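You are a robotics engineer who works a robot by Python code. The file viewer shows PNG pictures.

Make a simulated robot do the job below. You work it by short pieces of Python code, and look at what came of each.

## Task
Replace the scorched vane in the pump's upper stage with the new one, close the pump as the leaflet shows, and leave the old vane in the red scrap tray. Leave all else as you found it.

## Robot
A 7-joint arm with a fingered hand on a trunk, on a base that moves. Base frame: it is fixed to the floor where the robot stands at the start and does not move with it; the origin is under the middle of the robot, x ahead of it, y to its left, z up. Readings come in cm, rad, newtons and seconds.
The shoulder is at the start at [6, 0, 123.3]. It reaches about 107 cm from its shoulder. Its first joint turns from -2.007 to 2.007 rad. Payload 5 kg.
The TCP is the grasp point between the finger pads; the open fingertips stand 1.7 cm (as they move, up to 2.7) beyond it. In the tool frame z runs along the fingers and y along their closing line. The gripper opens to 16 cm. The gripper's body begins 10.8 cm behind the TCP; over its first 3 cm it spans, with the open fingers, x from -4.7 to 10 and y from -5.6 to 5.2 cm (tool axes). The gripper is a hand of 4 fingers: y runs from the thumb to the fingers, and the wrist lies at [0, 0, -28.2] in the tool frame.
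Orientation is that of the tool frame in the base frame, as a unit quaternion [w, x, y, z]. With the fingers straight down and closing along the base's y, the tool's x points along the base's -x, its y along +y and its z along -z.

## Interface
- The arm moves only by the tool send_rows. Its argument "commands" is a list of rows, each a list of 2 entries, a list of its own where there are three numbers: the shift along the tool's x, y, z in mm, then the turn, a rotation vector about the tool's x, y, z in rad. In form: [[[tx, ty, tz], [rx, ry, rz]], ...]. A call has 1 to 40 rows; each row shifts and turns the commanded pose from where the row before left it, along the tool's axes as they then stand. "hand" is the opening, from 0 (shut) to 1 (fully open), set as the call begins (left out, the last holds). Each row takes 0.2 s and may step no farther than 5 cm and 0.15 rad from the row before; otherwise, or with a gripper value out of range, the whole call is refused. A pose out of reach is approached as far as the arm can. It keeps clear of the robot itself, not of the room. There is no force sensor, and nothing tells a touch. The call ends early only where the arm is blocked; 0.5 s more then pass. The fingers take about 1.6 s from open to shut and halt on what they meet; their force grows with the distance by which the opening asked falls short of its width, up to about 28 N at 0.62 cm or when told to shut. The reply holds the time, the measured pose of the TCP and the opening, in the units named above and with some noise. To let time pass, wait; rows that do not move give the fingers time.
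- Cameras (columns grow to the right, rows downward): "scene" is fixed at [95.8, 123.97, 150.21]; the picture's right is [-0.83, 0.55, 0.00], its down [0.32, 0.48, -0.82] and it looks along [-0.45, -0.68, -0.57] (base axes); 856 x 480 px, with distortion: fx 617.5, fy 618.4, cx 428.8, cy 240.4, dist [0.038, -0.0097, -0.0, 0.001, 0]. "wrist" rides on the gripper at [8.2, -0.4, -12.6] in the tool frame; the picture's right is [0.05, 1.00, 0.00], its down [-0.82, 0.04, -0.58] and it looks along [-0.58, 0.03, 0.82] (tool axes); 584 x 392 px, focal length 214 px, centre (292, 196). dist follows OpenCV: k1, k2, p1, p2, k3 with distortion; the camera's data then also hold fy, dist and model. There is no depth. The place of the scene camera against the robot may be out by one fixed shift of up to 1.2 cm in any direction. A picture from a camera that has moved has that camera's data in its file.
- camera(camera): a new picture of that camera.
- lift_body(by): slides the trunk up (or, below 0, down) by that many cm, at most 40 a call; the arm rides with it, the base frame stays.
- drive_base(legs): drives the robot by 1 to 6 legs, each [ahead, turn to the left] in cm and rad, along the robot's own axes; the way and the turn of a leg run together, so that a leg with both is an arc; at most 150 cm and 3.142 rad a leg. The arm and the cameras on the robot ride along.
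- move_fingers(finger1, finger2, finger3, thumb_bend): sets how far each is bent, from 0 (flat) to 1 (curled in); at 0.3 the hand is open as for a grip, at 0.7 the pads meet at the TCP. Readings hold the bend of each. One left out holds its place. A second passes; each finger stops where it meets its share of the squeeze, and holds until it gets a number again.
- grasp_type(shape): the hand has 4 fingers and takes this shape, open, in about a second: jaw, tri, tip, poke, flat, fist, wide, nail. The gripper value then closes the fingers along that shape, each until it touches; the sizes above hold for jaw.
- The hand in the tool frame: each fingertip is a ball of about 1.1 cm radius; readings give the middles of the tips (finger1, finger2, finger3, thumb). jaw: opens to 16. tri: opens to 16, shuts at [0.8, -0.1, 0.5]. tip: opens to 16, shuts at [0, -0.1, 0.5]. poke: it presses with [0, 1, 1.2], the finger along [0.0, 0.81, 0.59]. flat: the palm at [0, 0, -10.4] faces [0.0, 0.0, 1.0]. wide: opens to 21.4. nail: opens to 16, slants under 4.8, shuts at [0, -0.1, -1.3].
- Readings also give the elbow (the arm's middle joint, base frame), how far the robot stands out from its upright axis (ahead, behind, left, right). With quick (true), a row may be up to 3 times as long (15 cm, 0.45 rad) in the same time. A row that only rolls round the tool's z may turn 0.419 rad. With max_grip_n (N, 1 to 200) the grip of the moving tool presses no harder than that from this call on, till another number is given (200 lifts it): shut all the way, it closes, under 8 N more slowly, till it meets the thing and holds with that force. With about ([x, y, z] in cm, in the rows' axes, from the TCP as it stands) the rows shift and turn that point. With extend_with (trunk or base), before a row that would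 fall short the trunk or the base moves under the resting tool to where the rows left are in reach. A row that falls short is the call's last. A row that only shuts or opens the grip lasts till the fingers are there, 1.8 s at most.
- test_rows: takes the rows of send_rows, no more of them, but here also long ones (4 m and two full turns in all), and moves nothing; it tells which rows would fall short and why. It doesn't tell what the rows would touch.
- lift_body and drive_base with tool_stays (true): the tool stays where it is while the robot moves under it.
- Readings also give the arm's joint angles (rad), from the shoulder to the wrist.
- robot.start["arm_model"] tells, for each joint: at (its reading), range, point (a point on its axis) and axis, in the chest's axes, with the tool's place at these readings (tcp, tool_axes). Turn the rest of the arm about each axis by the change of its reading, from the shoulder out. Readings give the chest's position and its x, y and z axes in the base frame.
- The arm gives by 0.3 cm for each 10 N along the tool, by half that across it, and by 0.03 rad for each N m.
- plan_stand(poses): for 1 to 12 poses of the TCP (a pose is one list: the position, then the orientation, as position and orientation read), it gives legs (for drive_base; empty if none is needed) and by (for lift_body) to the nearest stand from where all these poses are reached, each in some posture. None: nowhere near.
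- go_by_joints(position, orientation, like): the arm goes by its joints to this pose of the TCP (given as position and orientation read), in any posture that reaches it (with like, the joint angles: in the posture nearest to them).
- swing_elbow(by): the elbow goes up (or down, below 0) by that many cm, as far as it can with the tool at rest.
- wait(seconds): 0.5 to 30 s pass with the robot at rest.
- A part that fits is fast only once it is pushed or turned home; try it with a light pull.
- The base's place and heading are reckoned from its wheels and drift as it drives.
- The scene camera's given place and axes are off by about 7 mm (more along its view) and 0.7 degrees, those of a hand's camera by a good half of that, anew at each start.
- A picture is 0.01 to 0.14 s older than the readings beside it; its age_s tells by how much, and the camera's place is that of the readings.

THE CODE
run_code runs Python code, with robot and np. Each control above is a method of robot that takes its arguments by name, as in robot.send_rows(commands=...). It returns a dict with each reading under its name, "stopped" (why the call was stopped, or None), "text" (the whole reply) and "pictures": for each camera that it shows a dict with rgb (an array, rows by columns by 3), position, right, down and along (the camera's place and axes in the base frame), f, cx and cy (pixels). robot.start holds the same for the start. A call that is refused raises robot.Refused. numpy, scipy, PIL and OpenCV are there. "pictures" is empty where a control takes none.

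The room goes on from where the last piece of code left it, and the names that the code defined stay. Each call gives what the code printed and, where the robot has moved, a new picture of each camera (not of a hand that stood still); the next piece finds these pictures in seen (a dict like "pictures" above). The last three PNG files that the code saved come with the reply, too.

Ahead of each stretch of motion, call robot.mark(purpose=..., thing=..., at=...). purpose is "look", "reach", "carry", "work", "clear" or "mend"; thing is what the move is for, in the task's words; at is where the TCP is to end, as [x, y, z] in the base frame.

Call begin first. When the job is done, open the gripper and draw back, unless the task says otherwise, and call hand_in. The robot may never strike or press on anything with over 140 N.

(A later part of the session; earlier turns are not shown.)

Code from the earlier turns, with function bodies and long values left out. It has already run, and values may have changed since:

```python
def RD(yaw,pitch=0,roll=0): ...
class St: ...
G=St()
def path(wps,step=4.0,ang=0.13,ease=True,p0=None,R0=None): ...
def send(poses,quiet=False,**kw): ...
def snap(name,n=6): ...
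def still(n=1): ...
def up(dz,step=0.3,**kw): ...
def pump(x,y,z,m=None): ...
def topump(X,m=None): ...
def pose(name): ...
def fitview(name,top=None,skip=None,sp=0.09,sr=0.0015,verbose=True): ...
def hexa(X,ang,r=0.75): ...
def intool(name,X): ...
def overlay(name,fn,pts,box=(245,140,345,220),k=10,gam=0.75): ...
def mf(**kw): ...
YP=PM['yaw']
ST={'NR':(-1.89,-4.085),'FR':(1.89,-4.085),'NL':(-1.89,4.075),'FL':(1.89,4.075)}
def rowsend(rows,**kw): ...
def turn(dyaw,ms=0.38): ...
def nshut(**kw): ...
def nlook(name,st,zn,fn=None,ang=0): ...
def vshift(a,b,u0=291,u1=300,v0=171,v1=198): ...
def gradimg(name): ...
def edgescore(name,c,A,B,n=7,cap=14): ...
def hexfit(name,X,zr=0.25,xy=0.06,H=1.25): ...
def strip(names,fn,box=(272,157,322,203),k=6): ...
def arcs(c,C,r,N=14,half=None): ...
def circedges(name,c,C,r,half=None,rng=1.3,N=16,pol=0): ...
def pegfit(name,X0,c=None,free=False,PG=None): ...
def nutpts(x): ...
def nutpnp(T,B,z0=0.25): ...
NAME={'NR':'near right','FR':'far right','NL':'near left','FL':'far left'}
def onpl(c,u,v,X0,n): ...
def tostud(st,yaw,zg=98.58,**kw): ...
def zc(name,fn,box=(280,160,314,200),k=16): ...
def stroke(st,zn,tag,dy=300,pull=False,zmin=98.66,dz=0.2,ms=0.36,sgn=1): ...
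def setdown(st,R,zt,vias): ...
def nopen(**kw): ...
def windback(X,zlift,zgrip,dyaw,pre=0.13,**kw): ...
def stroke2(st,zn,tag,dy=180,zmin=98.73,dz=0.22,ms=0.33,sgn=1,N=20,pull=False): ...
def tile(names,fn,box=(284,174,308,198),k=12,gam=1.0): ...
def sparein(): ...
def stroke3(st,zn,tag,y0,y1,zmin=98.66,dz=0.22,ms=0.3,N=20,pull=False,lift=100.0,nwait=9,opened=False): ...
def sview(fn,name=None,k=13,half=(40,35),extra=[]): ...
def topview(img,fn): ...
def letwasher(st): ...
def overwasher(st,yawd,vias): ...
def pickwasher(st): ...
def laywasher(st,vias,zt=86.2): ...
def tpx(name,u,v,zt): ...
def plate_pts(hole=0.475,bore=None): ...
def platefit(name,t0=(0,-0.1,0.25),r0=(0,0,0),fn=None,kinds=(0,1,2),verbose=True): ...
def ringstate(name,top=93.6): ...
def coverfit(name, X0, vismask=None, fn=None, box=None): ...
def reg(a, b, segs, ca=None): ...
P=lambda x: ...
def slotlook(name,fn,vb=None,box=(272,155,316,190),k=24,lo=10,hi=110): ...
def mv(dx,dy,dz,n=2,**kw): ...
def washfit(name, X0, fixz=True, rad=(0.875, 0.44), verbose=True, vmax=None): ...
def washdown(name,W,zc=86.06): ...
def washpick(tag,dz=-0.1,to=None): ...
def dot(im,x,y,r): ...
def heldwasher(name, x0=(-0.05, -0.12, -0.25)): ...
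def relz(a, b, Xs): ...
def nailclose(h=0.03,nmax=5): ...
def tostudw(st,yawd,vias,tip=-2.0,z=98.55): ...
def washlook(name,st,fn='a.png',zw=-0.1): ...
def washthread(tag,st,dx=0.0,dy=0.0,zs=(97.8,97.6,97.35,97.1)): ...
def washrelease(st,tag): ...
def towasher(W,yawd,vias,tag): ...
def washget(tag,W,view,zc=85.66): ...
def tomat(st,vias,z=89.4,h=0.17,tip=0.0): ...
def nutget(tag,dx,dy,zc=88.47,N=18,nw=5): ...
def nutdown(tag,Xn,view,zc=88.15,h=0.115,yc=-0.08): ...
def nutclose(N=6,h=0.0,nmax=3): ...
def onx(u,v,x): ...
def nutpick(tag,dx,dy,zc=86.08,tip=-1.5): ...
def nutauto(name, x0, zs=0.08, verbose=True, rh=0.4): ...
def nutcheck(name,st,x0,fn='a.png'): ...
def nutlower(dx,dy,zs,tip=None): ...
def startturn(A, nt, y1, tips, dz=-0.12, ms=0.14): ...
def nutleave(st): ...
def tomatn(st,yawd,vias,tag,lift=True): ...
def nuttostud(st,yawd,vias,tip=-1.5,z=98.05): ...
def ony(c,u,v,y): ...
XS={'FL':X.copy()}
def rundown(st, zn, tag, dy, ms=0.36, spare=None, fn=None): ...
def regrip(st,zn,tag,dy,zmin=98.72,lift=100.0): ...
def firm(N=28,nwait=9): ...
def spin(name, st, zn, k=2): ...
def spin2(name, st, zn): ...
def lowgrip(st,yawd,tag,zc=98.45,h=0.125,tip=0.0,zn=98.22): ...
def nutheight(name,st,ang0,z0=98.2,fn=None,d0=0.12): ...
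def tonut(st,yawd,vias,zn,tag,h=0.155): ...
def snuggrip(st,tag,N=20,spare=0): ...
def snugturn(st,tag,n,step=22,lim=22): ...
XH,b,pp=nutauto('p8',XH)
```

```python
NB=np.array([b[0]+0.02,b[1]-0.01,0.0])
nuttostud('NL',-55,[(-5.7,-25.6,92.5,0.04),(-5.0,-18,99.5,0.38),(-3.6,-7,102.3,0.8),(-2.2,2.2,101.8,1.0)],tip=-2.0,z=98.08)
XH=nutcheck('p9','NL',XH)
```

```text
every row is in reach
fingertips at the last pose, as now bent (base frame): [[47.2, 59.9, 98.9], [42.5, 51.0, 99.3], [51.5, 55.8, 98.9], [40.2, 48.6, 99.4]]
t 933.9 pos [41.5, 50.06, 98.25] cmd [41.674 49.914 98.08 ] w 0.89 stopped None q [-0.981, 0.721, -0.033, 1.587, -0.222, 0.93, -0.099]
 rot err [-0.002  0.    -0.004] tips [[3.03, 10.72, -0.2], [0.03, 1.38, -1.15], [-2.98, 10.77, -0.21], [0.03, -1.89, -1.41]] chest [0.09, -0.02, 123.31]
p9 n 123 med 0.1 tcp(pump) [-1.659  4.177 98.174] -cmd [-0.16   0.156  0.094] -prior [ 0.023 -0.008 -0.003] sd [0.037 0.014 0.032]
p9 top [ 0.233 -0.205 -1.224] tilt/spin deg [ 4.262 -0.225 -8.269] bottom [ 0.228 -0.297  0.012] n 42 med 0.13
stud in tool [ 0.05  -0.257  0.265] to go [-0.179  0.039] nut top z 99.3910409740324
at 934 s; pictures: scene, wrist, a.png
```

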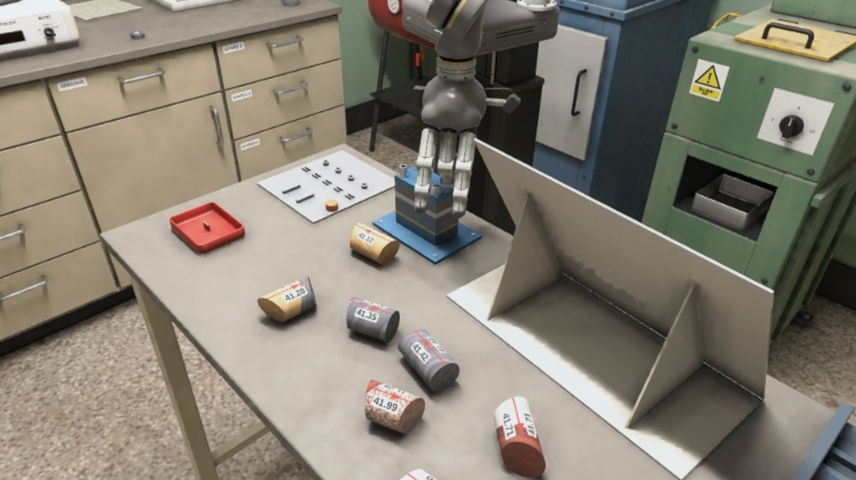

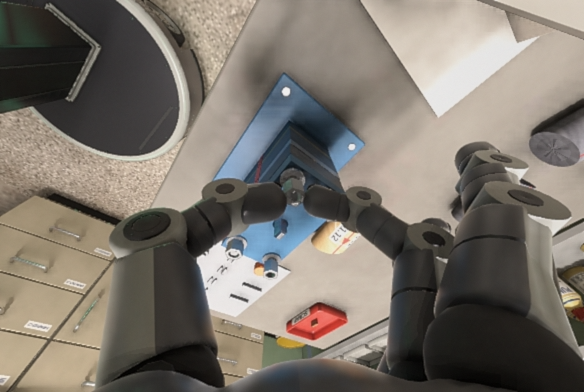

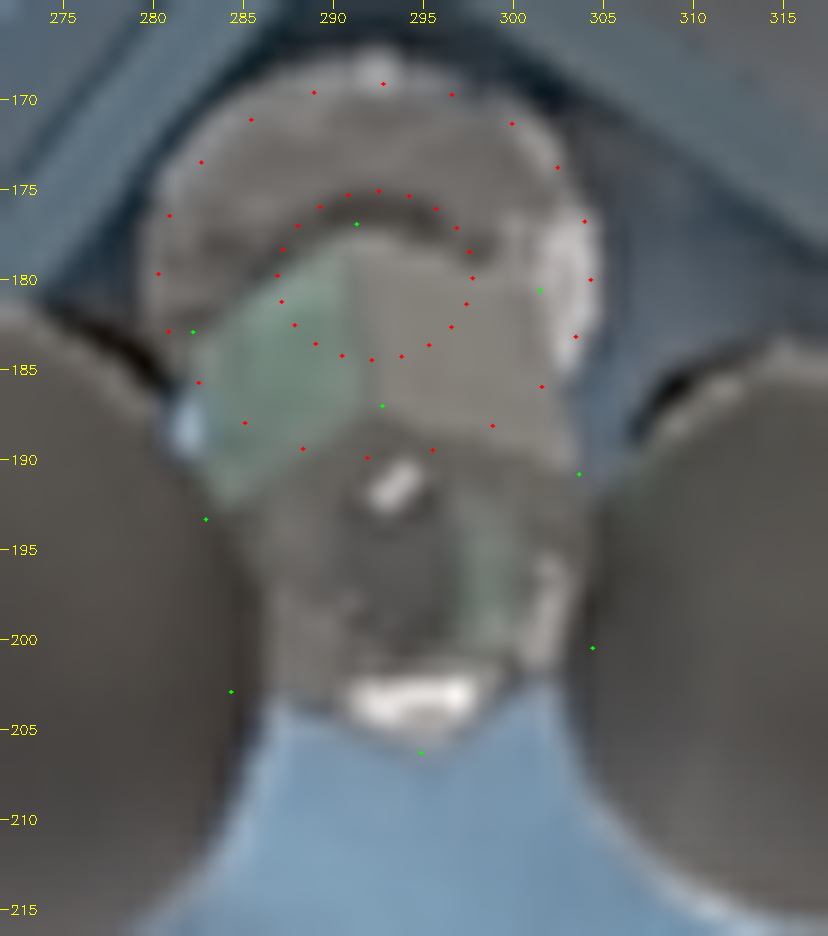

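```python
nutlower(-0.16,0.03,(98.02,97.92),tip=-3)
XH=nutcheck('pa','NL',XH)
```

```text
t 934.7 pos [41.6, 49.84, 97.81] cmd [41.809 49.822 97.92 ] w 0.89 stopped None q [-0.976, 0.716, -0.031, 1.606, -0.211, 0.897, -0.094]
 rot err [-0.001  0.003 -0.004] tips [[2.99, 10.95, -0.46], [0.03, 1.38, -1.15], [-2.97, 10.99, -0.45], [0.03, -1.89, -1.41]] chest [0.09, -0.03, 123.31]
pa n 120 med 0.09 tcp(pump) [-1.535  3.928 97.937] -cmd [-0.128  0.024  0.017] -prior [ 0.104 -0.069  0.059] sd [0.041 0.015 0.036]
pa top [ 0.227 -0.217 -1.218] tilt/spin deg [ 3.976 -0.454 -8.164] bottom [ 0.217 -0.303  0.019] n 41 med 0.14
stud in tool [ 0.325 -0.207  0.029] to go [0.108 0.095] nut top z 99.1440107658847
at 935 s; pictures: scene, wrist, a.png
```

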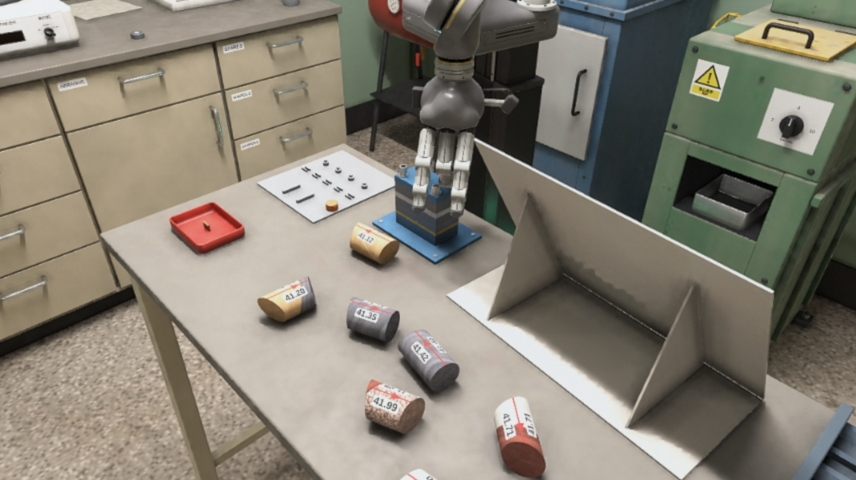

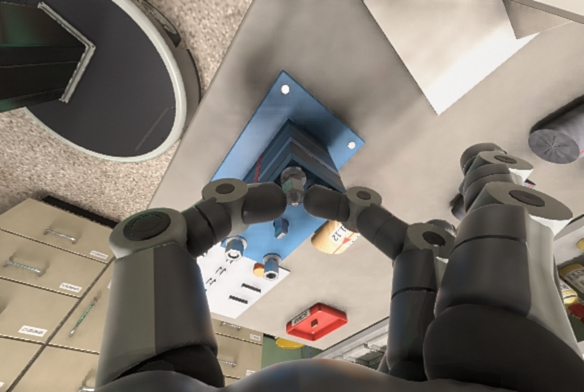

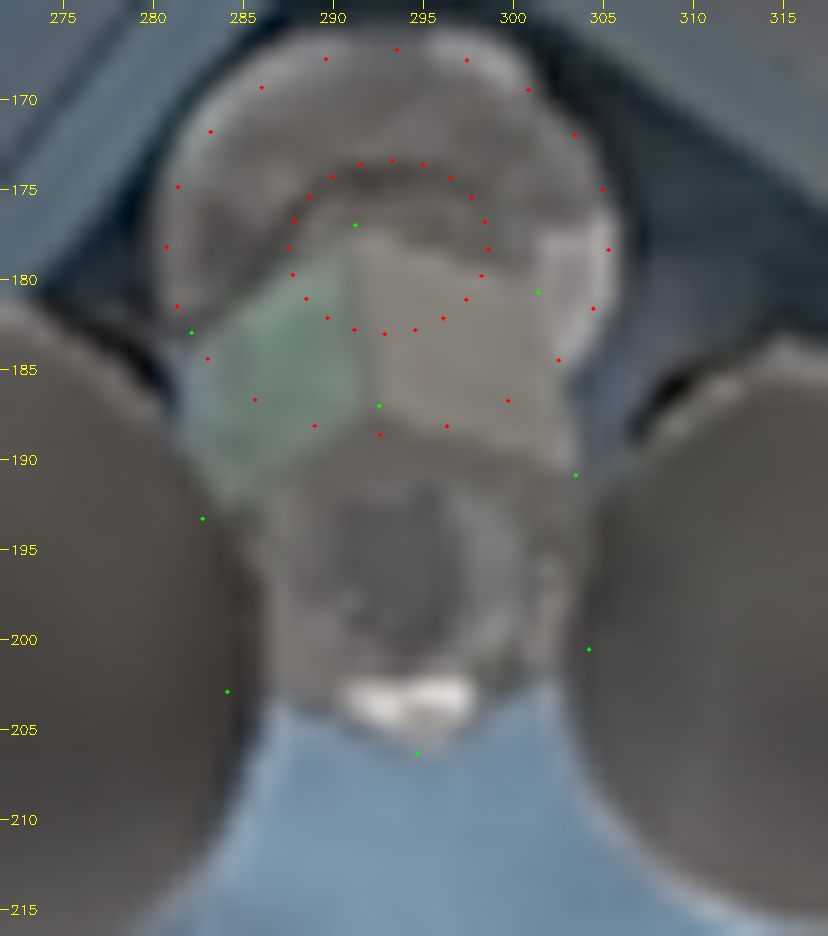

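```python
nutlower(0.04,0.06,(97.85,97.7,97.55,97.4))
XH=nutcheck('pb','NL',XH)
```

```text
t 935.7 pos [41.59, 49.83, 97.39] cmd [41.823 49.893 97.4  ] w 0.86 stopped None q [-0.976, 0.726, -0.031, 1.6, -0.211, 0.892, -0.091]
 rot err [-0.001  0.003 -0.004] tips [[2.99, 10.95, -0.46], [0.03, 1.38, -1.15], [-2.97, 10.99, -0.45], [0.03, -1.89, -1.41]] chest [0.09, -0.04, 123.31]
pb n 124 med 0.09 tcp(pump) [-1.432  4.011 97.447] -cmd [-0.055  0.053  0.047] -prior [0.075 0.066 0.062] sd [0.031 0.013 0.036]
pb top [ 0.237 -0.27  -1.221] tilt/spin deg [ 1.863 -0.918 -7.79 ] bottom [ 0.217 -0.311  0.019] n 41 med 0.21
stud in tool [ 0.32  -0.315 -0.466] to go [ 0.103 -0.005] nut top z 98.65526510912709
at 936 s; pictures: scene, wrist, a.png
```

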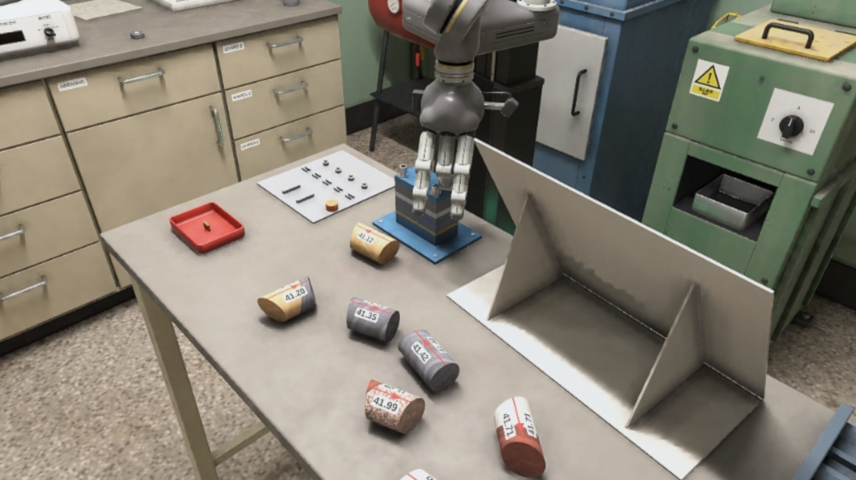

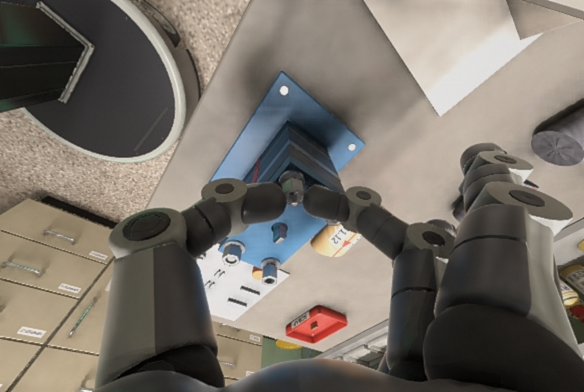

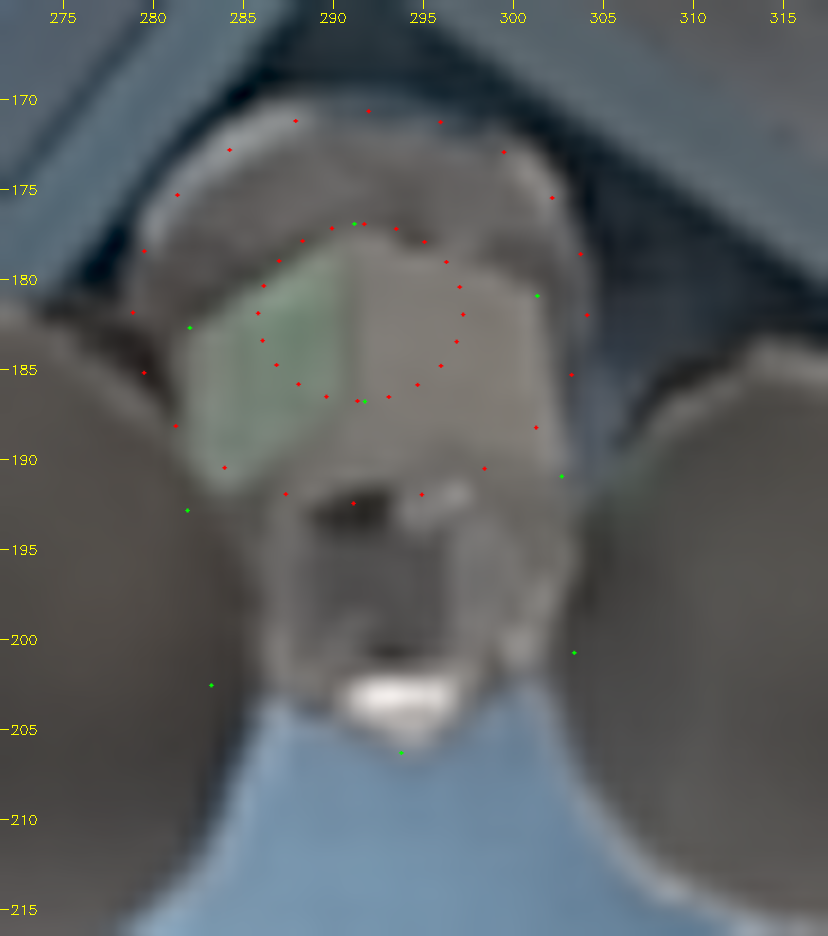

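```python
robot.mark(purpose='work',thing='near left nut',at=[float(x) for x in pump(*ST['NL'],97.4)])
A=G.p+G.R@np.array([0.22,-0.3,-1.22]);nt=np.array([0.235,-0.27,-1.22]);print(topump(A))
startturn(A,nt,-122,[(-55,-3),(-75,-3.7),(-105,-3.7),(-122,-3)],dz=-0.05,ms=0.125)
XH=nutcheck('pc','NL',XH,'b.png')
up(0.3,0.3)
snap('pd',8);fitview('pd',top=96.8);print(vshift('pc','pd',288,300,186,208))
strip(['pc','pd'],'a.png',box=(272,164,318,216),k=10)
```

```text
[-1.81   3.92  98.603]
t 938.4 pos [41.39, 49.56, 97.49] cmd [41.632 49.448 97.348] w 0.79 stopped None q [-1.213, 0.766, -0.34, 1.574, -0.01, 0.976, 0.922]
 rot err [ 0.002 -0.     0.004] tips [[2.99, 9.96, 0.24], [-0.03, 1.28, -1.18], [-2.98, 10.0, 0.27], [0.03, -1.89, -1.41]] chest [0.07, -0.03, 123.31]
pc n 130 med 0.09 tcp(pump) [-1.749  3.588 97.551] -cmd [-0.103  0.026  0.203] -prior [ 0.055 -0.059  0.005] sd [0.017 0.015 0.031]
pc top [ 0.205 -0.273 -1.207] tilt/spin deg [-2.215 13.416 -3.742] bottom [ 0.492 -0.225 -0.002] n 25 med 0.22
stud in tool [ 0.336 -0.361 -0.368] to go [-0.156 -0.136] nut top z 98.7426535371509
t 938.9 pos [41.48, 49.43, 97.63] cmd [41.632 49.448 97.648] w 0.74 stopped None q [-1.213, 0.764, -0.34, 1.574, -0.014, 0.981, 0.918]
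 rot err [ 0.002 -0.005 -0.001] tips [[2.99, 9.96, 0.24], [0.03, 1.22, -1.2], [-2.98, 10.0, 0.27], [0.03, -1.89, -1.41]] chest [0.07, -0.02, 123.31]
pd n 130 med 0.1 tcp(pump) [-1.756  3.546 97.673] -cmd [-0.102 -0.016  0.025] -prior [0.039 0.052 0.03 ] sd [0.017 0.016 0.031]
[ 0.97 -1.4   0.  ]
at 939 s; pictures: scene, wrist, b.png, a.png
```

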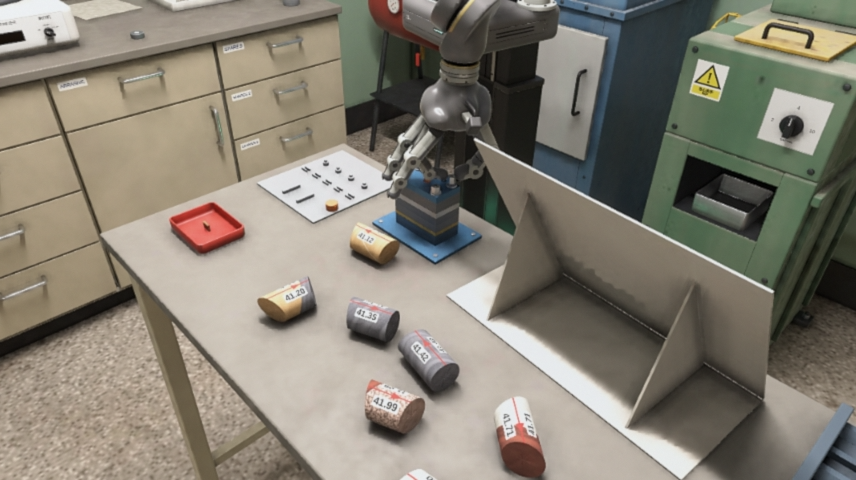

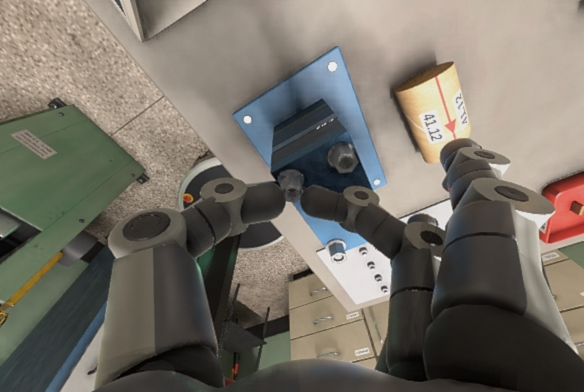

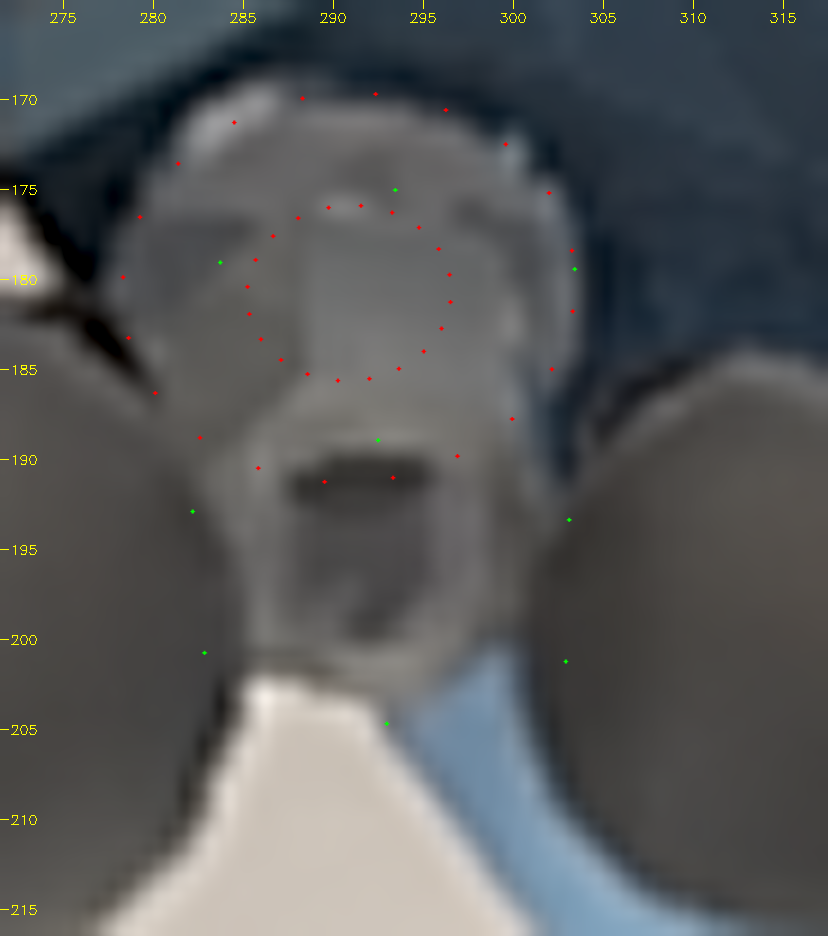

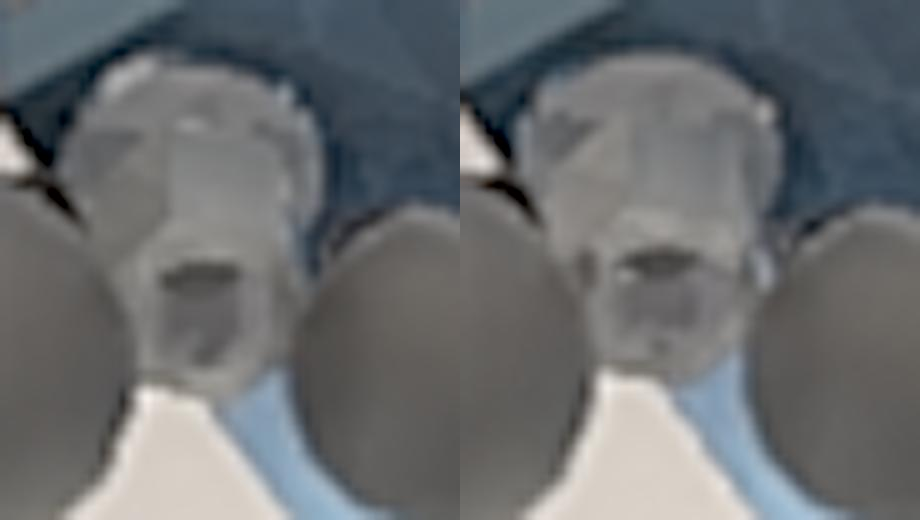

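```python
nutleave('NL')
XS['NL']=pump(*ST['NL'],0)-np.array([-0.08,0.05,0]);X=XS['NL'];p0=G.p.copy()
pl=[(p0+[0,0,0.6],G.R),(p0+[0,0,1.7],G.R)]
pl+=path([(X+[0,0,102.3],RD(YP+np.radians(-105)))],step=1.3,ang=0.14,p0=pl[-1][0])
send(pl,quiet=True,max_grip_n=20);G.yaw=YP+np.radians(-105)
robot.mark(purpose='reach',thing='near left nut',at=[float(x) for x in X+[0,0,98.9]])
G.last=robot.grasp_type(shape='tip')
r=mf(finger1=0.25,finger3=0.25,finger2=0.645,thumb_bend=0.645);print(r['fingertips'],r['bend'])
assert max(r['fingertips'][0][1],r['fingertips'][2][1])<10.6
turn(np.radians(163),0.38);print(G.last['bend'])
send([(X+[0,0,z],G.R) for z in(101.6,100.4,99.4,98.92)],quiet=True)
zn=98.74
nlook('l0a','NL',zn);h=hexfit('l0a',pump(*ST['NL'],zn));print(h)
overlay('l0a','a.png',hexa(pump(*ST['NL'],h[2]),np.radians(h[1])),box=(268,155,326,208),k=12,gam=0.6)
```

```text
w 2.33 [[3.01, 12.36, -1.33], [-0.01, 2.22, -1.18], [-2.94, 12.41, -1.37], [0.02, -2.51, -1.33]]
[[3.02, 9.72, 0.29], [0.03, 5.17, 1.44], [-3.01, 9.77, 0.27], [-0.07, -5.21, 1.28]] [0.24, 0.48, 0.24, 0.35]
[0.25, 0.64, 0.24, 0.64]
l0a t 947.5 stud in tool [-0.     0.041  0.177] act-cmd [-0.041  0.035 -0.003] tips [0.03, 2.27, 0.58] [0.0, -2.51, 0.45]
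[ 4.203 15.    98.69   0.     0.   ]
at 947 s; pictures: scene, wrist, a.png
```

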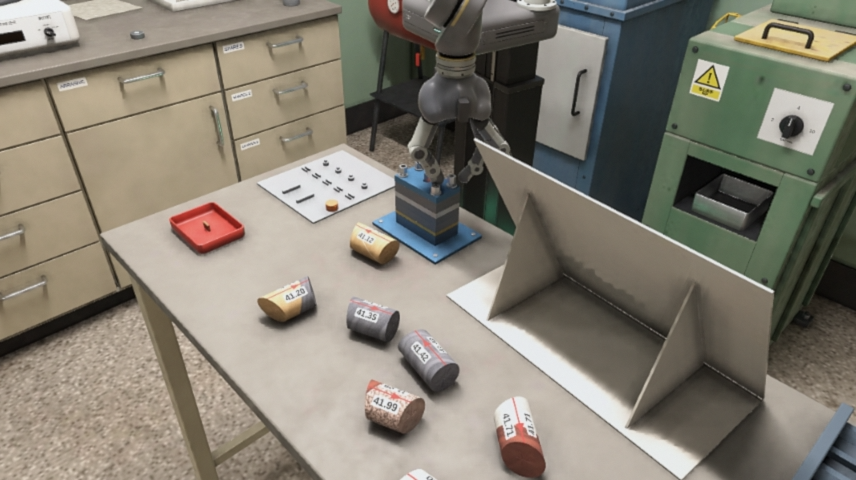

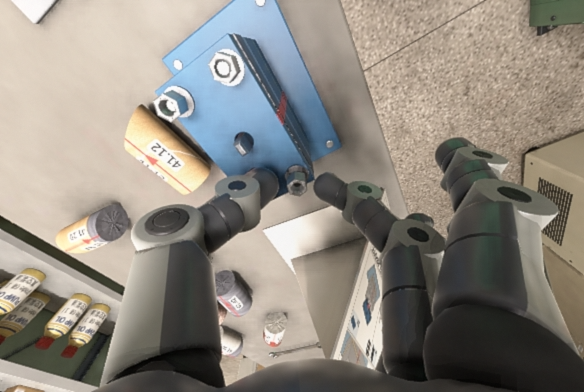

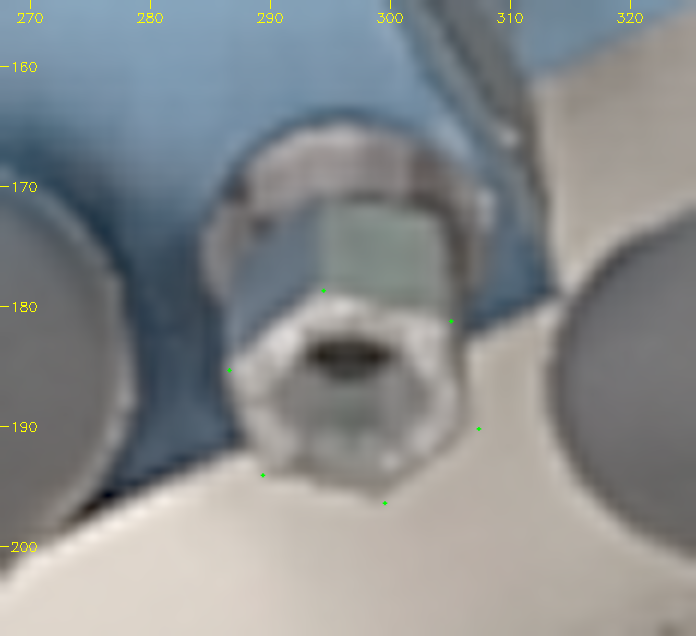

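```python
def rundownNL(zn,tag):
    robot.mark(purpose='work',thing='near left nut',at=[float(x) for x in G.p])
    ft=G.last['fingertips'];assert max(ft[0][1],ft[2][1])<10.2
    nshut();y0=np.degrees(G.yaw-YP)
    turn(np.radians(-55-y0),0.36)
    r=mf(finger1=0,finger3=0);ft=r['fingertips'];assert min(ft[0][1],ft[2][1])>11.5,ft
    turn(np.radians(-185),0.36)
    zn-=0.125*(y0+240)/360;nlook(tag,'NL',zn);return zn
def regripNL(zn,tag,zmin=98.82):
    r=mf(finger2=0.645,thumb_bend=0.645,finger1=0.25,finger3=0.25);ft=r['fingertips'];assert max(ft[0][1],ft[2][1])<10.3,ft
    windback(XS['NL'],101.1,max(zmin,zn+0.2),np.radians(300),max_grip_n=20)
    nlook(tag,'NL',zn);h=hexfit(tag,pump(*ST['NL'],zn));print('  hex',h,'zn',round(zn,2),'yaw',round(np.degrees(G.yaw-YP)))
    d=intool(tag,pump(*ST['NL'],zn))
    if np.hypot(d[0],d[1])>0.35: raise RuntimeError('off centre')
zn=rundownNL(98.72,'l0b');regripNL(zn,'l1a')
strip(['l0a','l0b','l1a'],'a.png',box=(272,157,322,203),k=9)
```

```text
l0b t 954.2 stud in tool [0.066 0.153 0.421] act-cmd [-0.003  0.196  0.118] tips [0.06, 1.32, 0.83] [0.01, -1.51, 0.56]
Traceback (most recent call last):
  File "code268", line 15, in <module>
    zn=rundownNL(98.72,'l0b');regripNL(zn,'l1a')
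                              ~~~~~~~~^^^^^^^^^^
  File "code268", line 10, in regripNL
    r=mf(finger2=0.645,thumb_bend=0.645,finger1=0.25,finger3=0.25);ft=r['fingertips'];assert max(ft[0][1],ft[2][1])<10.3,ft
                                                                                             ^^^^^^^^^^^^^^^^^^^^^^^^^^^
AssertionError: [[2.97, 9.82, 0.39], [0.01, 2.28, 0.71], [-2.93, 10.81, -0.11], [0.02, -2.69, 0.48]]
at 955 s; pictures: scene, wrist
```

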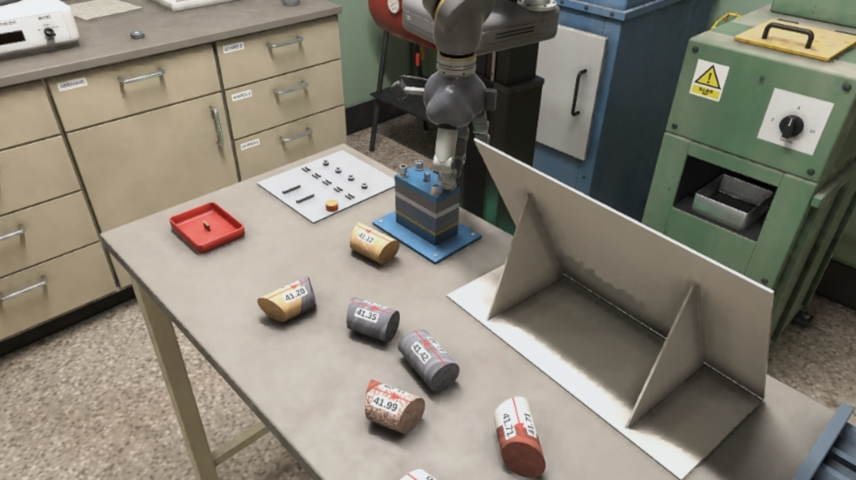

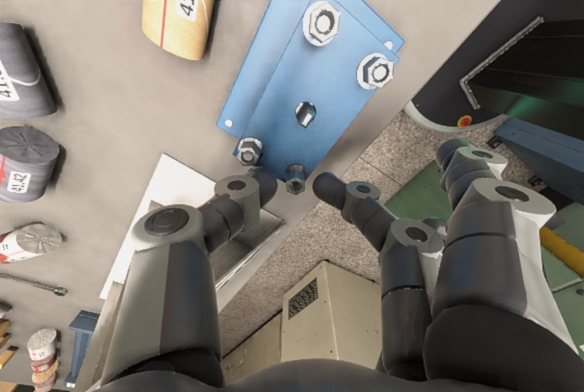

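```python
def regripNL(zn,tag,zmin=98.82,opened=False):
    if not opened:
        r=mf(finger2=0.645,thumb_bend=0.645,finger1=0.25,finger3=0.25);ft=r['fingertips'];assert max(ft[0][1],ft[2][1])<11.5,ft
    windback(XS['NL'],101.1,max(zmin,zn+0.2),np.radians(300),max_grip_n=20)
    nlook(tag,'NL',zn);h=hexfit(tag,pump(*ST['NL'],zn));print('  hex',h,'zn',round(zn,2),'yaw',round(np.degrees(G.yaw-YP)))
    d=intool(tag,pump(*ST['NL'],zn))
    if np.hypot(d[0],d[1])>0.35: raise RuntimeError('off centre')
regripNL(zn,'l1a',opened=True)
strip(['l0a','l0b','l1a'],'a.png',box=(272,157,322,203),k=9)
```

```text
l1a t 959.1 stud in tool [-0.094 -0.11   0.245] act-cmd [-0.215 -0.001  0.042] tips [0.04, 2.28, 0.74] [0.02, -2.69, 0.48]
  hex [ 4.388  6.    98.567  0.     0.   ] zn 98.62 yaw 60
at 959 s; pictures: scene, wrist, a.png
```

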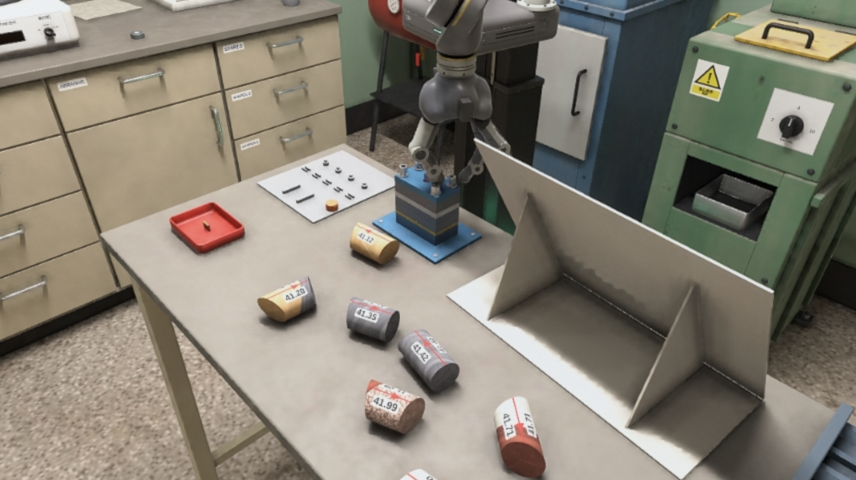

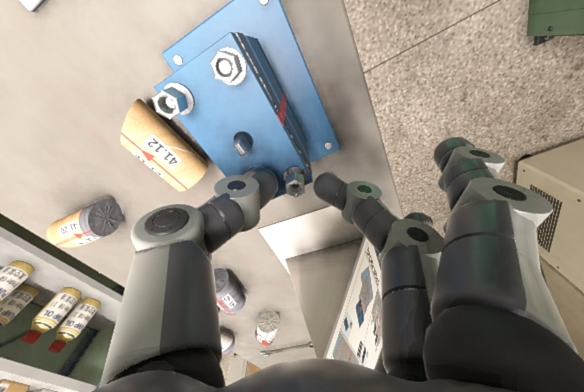

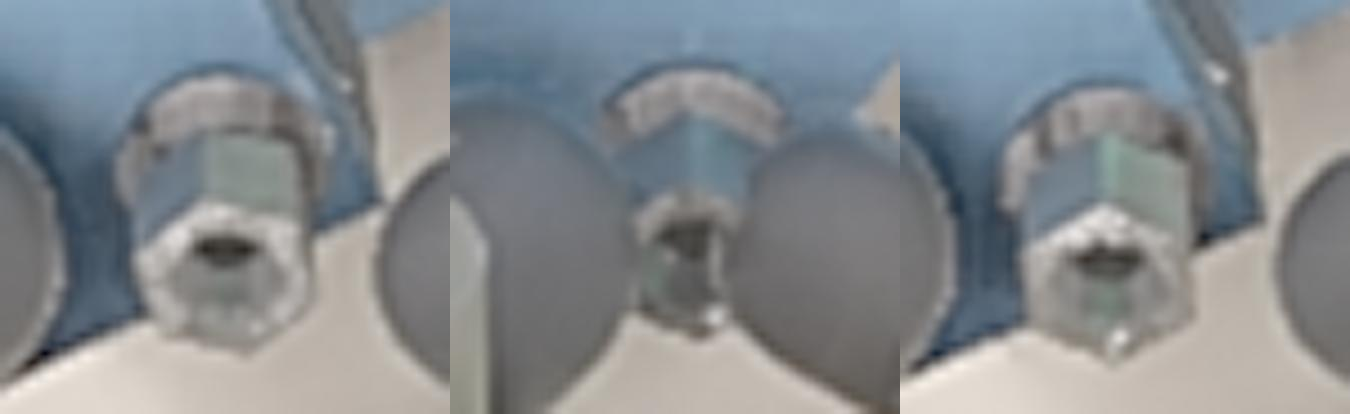

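```python
XS['NL']=XS['NL']+np.array([0.04,-0.03,0])
for i in(1,2,3):
    zn=rundownNL(zn,'l%db'%i);regripNL(zn,'l%da'%(i+1),zmin=98.78 if i<3 else 98.68)
strip(['l1a','l2a','l3a','l4a','l1b','l2b','l3b','k5a'],'a.png',box=(272,157,322,203),k=8)
```

```text
l1b t 965.8 stud in tool [-0.056  0.177  0.414] act-cmd [0.092 0.118 0.107] tips [0.06, 1.38, 0.83] [0.05, -1.39, 0.48]
l2a t 970.6 stud in tool [-0.103  0.084  0.322] act-cmd [-0.076 -0.045  0.054] tips [0.01, 2.2, 0.59] [0.02, -2.46, 0.38]
  hex [ 4.141  6.    98.512  0.     0.   ] zn 98.51 yaw 60
l2b t 977.4 stud in tool [-0.041 -0.122  0.399] act-cmd [-0.187 -0.033  0.026] tips [0.0, 1.08, 0.88] [-0.06, -1.51, 0.47]
l3a t 982.3 stud in tool [ 0.061 -0.032  0.289] act-cmd [-0.129  0.148 -0.083] tips [-0.02, 2.35, 0.57] [0.02, -2.45, 0.39]
  hex [ 4.294  9.    98.408  0.     0.   ] zn 98.41 yaw 60
l3b t 989.1 stud in tool [-0.041 -0.077  0.609] act-cmd [-0.151 -0.001  0.133] tips [0.0, 1.11, 0.8] [-0.04, -1.6, 0.52]
l4a t 993.7 stud in tool [-0.068 -0.008  0.344] act-cmd [-0.15   0.02  -0.032] tips [0.0, 2.26, 0.72] [-0.07, -2.45, 0.4]
  hex [ 4.37  12.    98.254  0.     0.   ] zn 98.3 yaw 60
at 994 s; pictures: scene, wrist, a.png
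```

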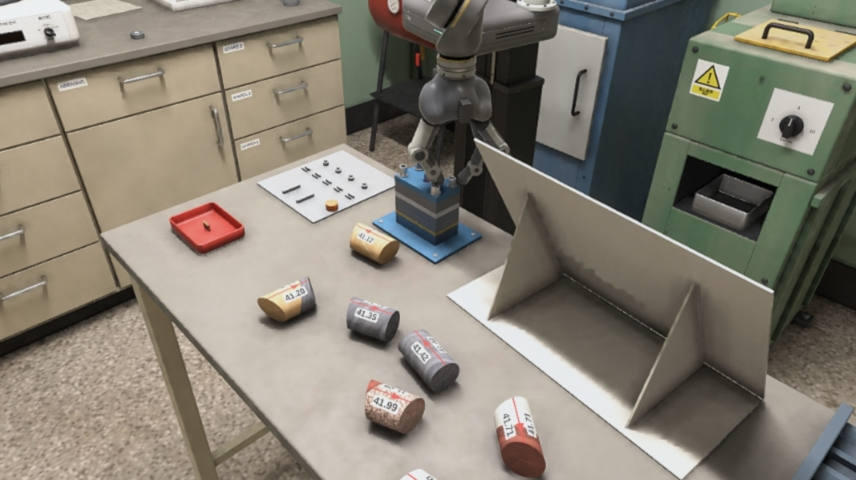

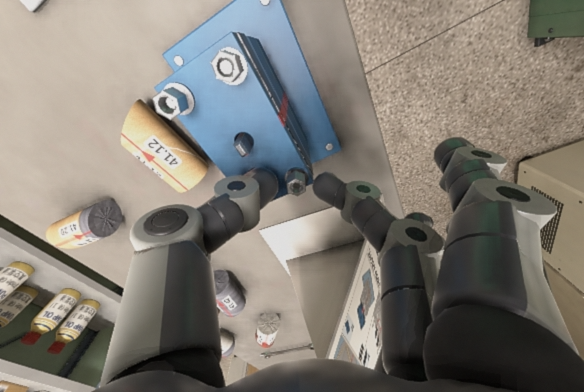

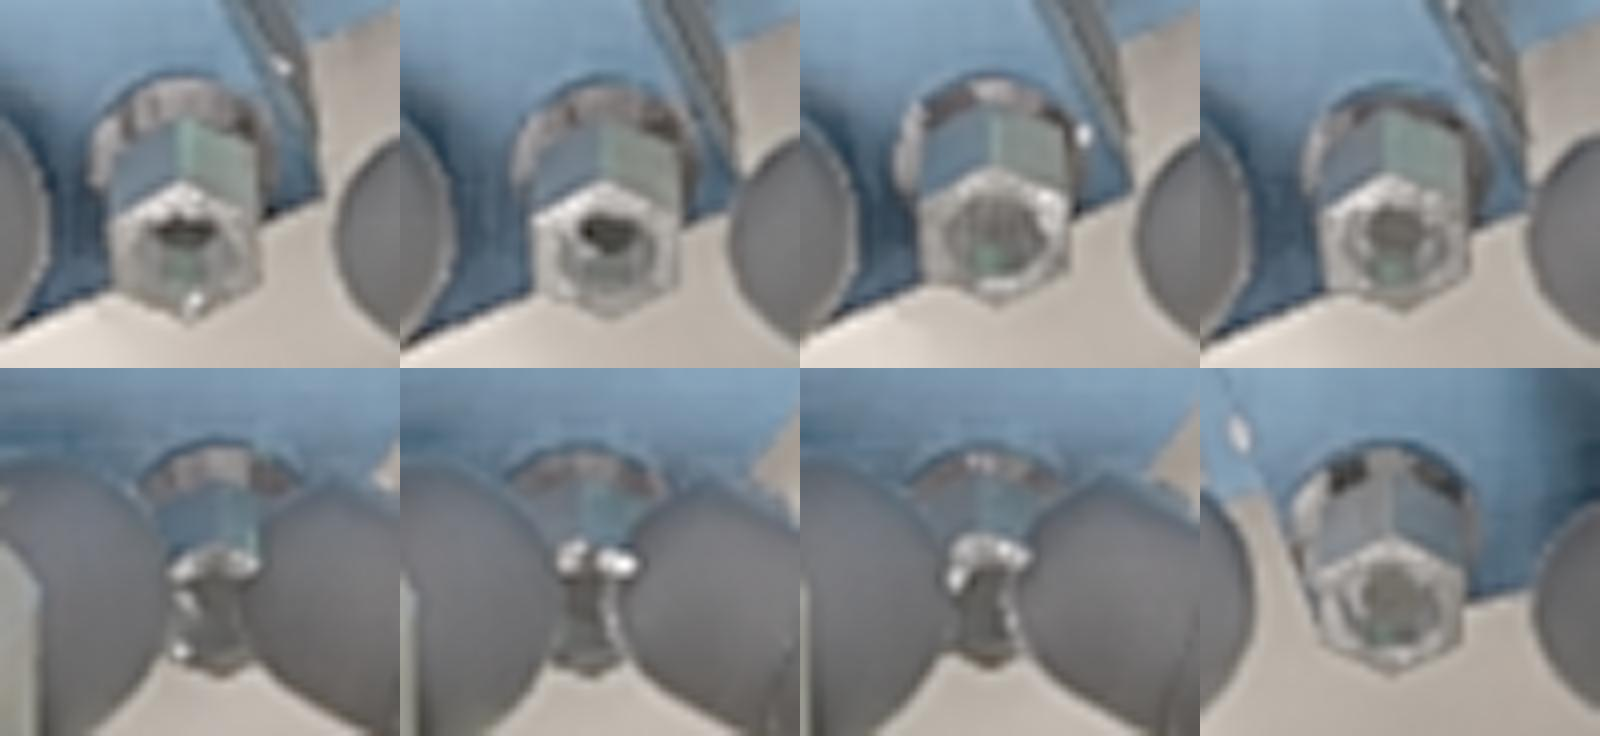

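```python
def snuggrip(st,tag,N=20,spare=0):
    robot.mark(purpose='work',thing=NAME[st]+' nut',at=[float(x) for x in G.p])
    send([(G.p+[0,0,-0.02],G.R)],hand=0.0,max_grip_n=N,quiet=True)
    send(still(3),quiet=True);r=G.last;print(r['t'],r['gripper_width'],r['fingertips'],r['position'])
    assert r['position'][2]<99.0 and r['fingertips'][3][2]>0.15
    r=mf(finger1=spare,finger3=spare);print(r['fingertips'])
    nlook(tag,st,98.25);spin2(tag,st,98.25);assert pose(tag)[0][2]<98.95
snuggrip('NL','l4g',spare=0.25)
ft=G.last['fingertips'];assert max(ft[0][1],ft[2][1])<10.3
turn(np.radians(-120),0.25)
r=mf(finger1=0,finger3=0);ft=r['fingertips'];assert min(ft[0][1],ft[2][1])>11.3,ft
turn(np.radians(-65),0.18);nlook('l4h','NL',98.22);spin2('l4h','NL',98.22)
strip(['l4a','l4g','l4h'],'a.png',box=(277,160,317,200),k=11)
```

```text
996.0 0.77 [[2.99, 9.56, 0.41], [-0.03, 1.21, 0.54], [-3.05, 9.64, 0.45], [0.0, -1.48, 0.27]] [41.28, 50.07, 98.67]
[[2.99, 9.68, 0.46], [-0.03, 1.21, 0.54], [-3.05, 9.64, 0.45], [0.0, -1.48, 0.27]]
l4g t 996.9 stud in tool [-0.058 -0.08   0.344] act-cmd [-0.215  0.054 -0.066] tips [-0.03, 1.21, 0.54] [0.0, -1.48, 0.27]
    l4g yaw 60 lag 6 [ 3.59 -6.   -0.06  0.    0.1 ]
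l4h t 1002.4 stud in tool [-0.055 -0.097  0.566] act-cmd [-0.006  0.089  0.126] tips [-0.03, 1.21, 0.62] [-0.04, -1.53, 0.32]
    l4h yaw -125 lag 10 [  2.44 -10.     0.     0.    -0.1 ]
at 1002 s; pictures: scene, wrist, a.png
```

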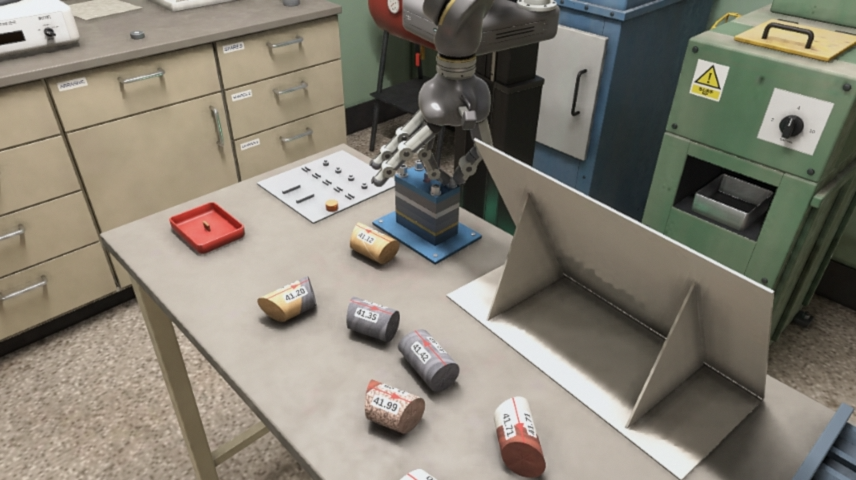

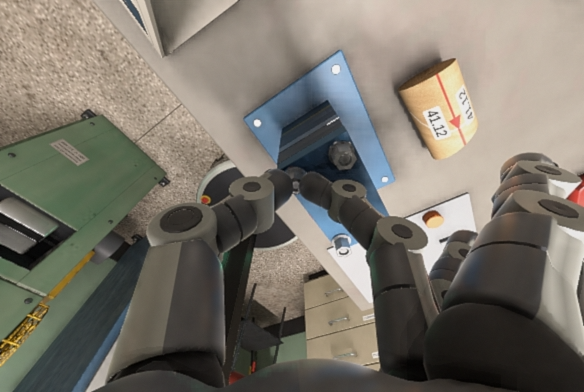

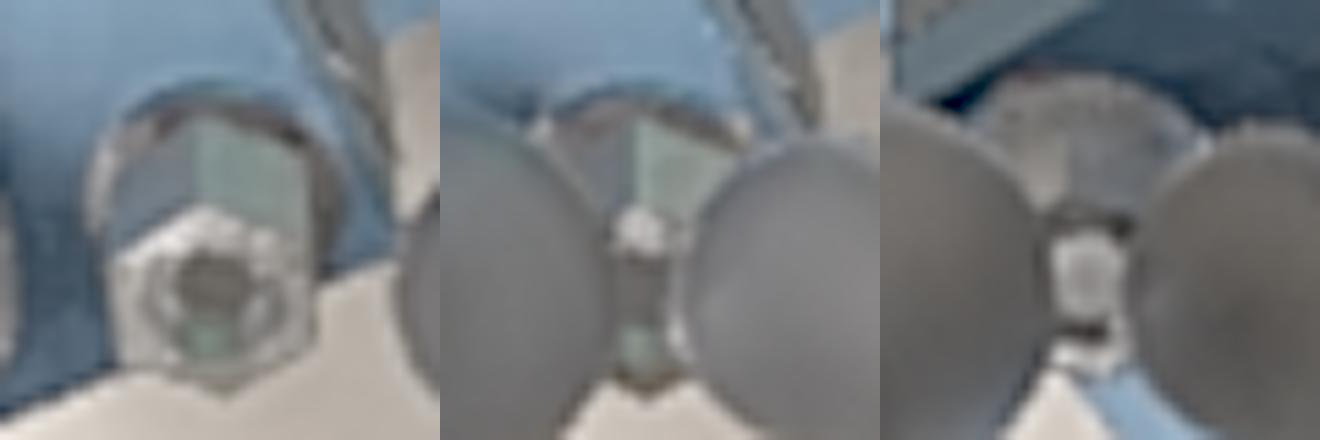

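```python
ns=snugturn('NL','l4',3,step=20,lim=20)
strip(['l4h']+ns,'a.png',box=(277,160,317,200),k=10)
```

```text
l40 t 1003.7 stud in tool [-0.164 -0.371  1.029] act-cmd [ 0.259 -0.07   0.578] tips [0.03, 0.7, 0.38] [-0.02, -0.96, 0.05]
    l40 yaw -145 lag -28 [ 2.1  28.   -0.06  0.    0.1 ]
at 1004 s; pictures: scene, wrist, a.png
```

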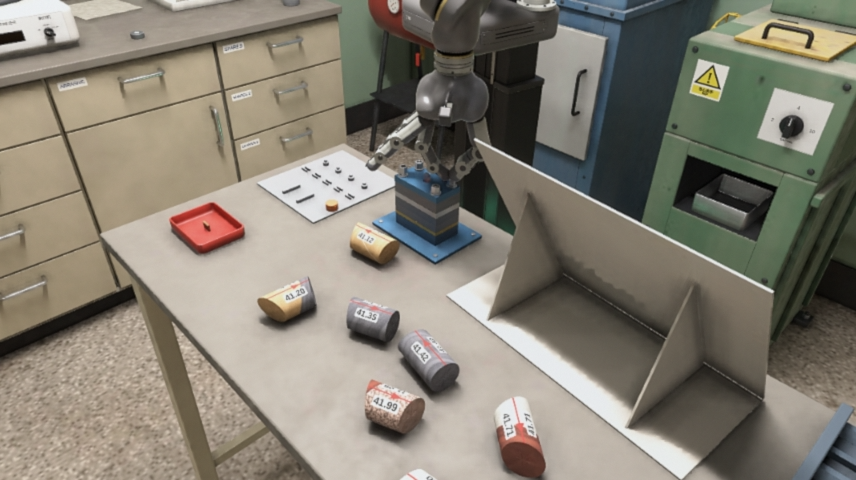

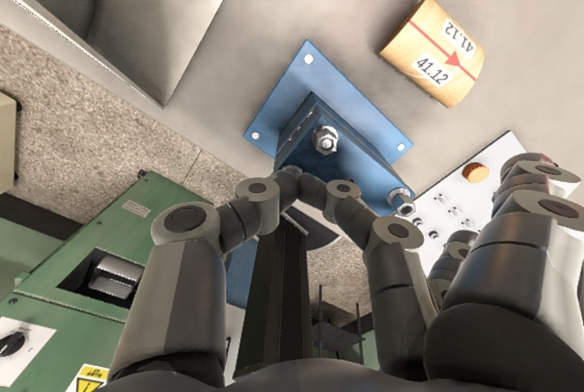

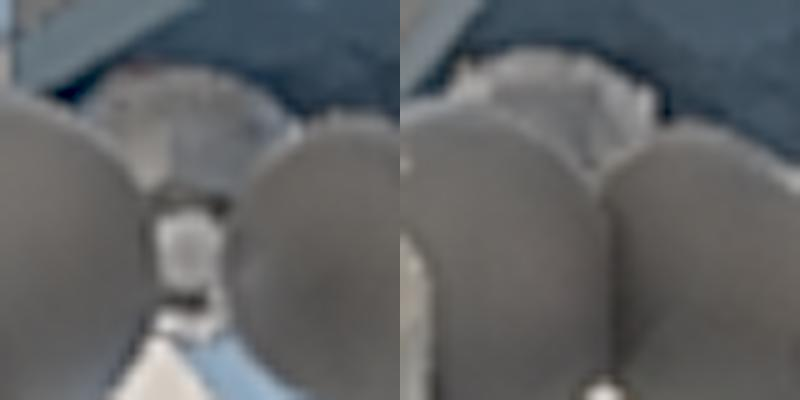

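```python
robot.mark(purpose='mend',thing='near left nut',at=[float(x) for x in XS['NL']+[0,0,98.6]])
p0=G.p.copy();send([(p0+[0,0,0.8],G.R),(p0+[0,0,1.6],G.R)],quiet=True)
r=mf(finger2=0.655,thumb_bend=0.66,finger1=0.25,finger3=0.25);print(r['fingertips'])
nlook('l5u','NL',98.2);h=hexfit('l5u',pump(*ST['NL'],98.2));print(h)
nutheight('l5u','NL',h[1],fn='b.png')
overlay('l5u','a.png',hexa(pump(*ST['NL'],h[2]),np.radians(h[1])),box=(268,148,326,200),k=12,gam=0.6)
```

```text
[[2.97, 9.73, 0.4], [0.01, 2.06, 0.59], [-3.03, 9.79, 0.35], [-0.04, -2.07, 0.36]]
l5u t 1005.9 stud in tool [ 0.027 -0.167  2.038] act-cmd [-0.01  -0.059 -0.023] tips [0.01, 2.06, 0.59] [-0.04, -2.07, 0.36]
[ 3.645 12.    98.25   0.     0.   ]
l5u nut top 98.259 hex 7.8 0.566 stud below nut top 0.214 r 0.364
at 1006 s; pictures: scene, wrist, b.png, a.png
```

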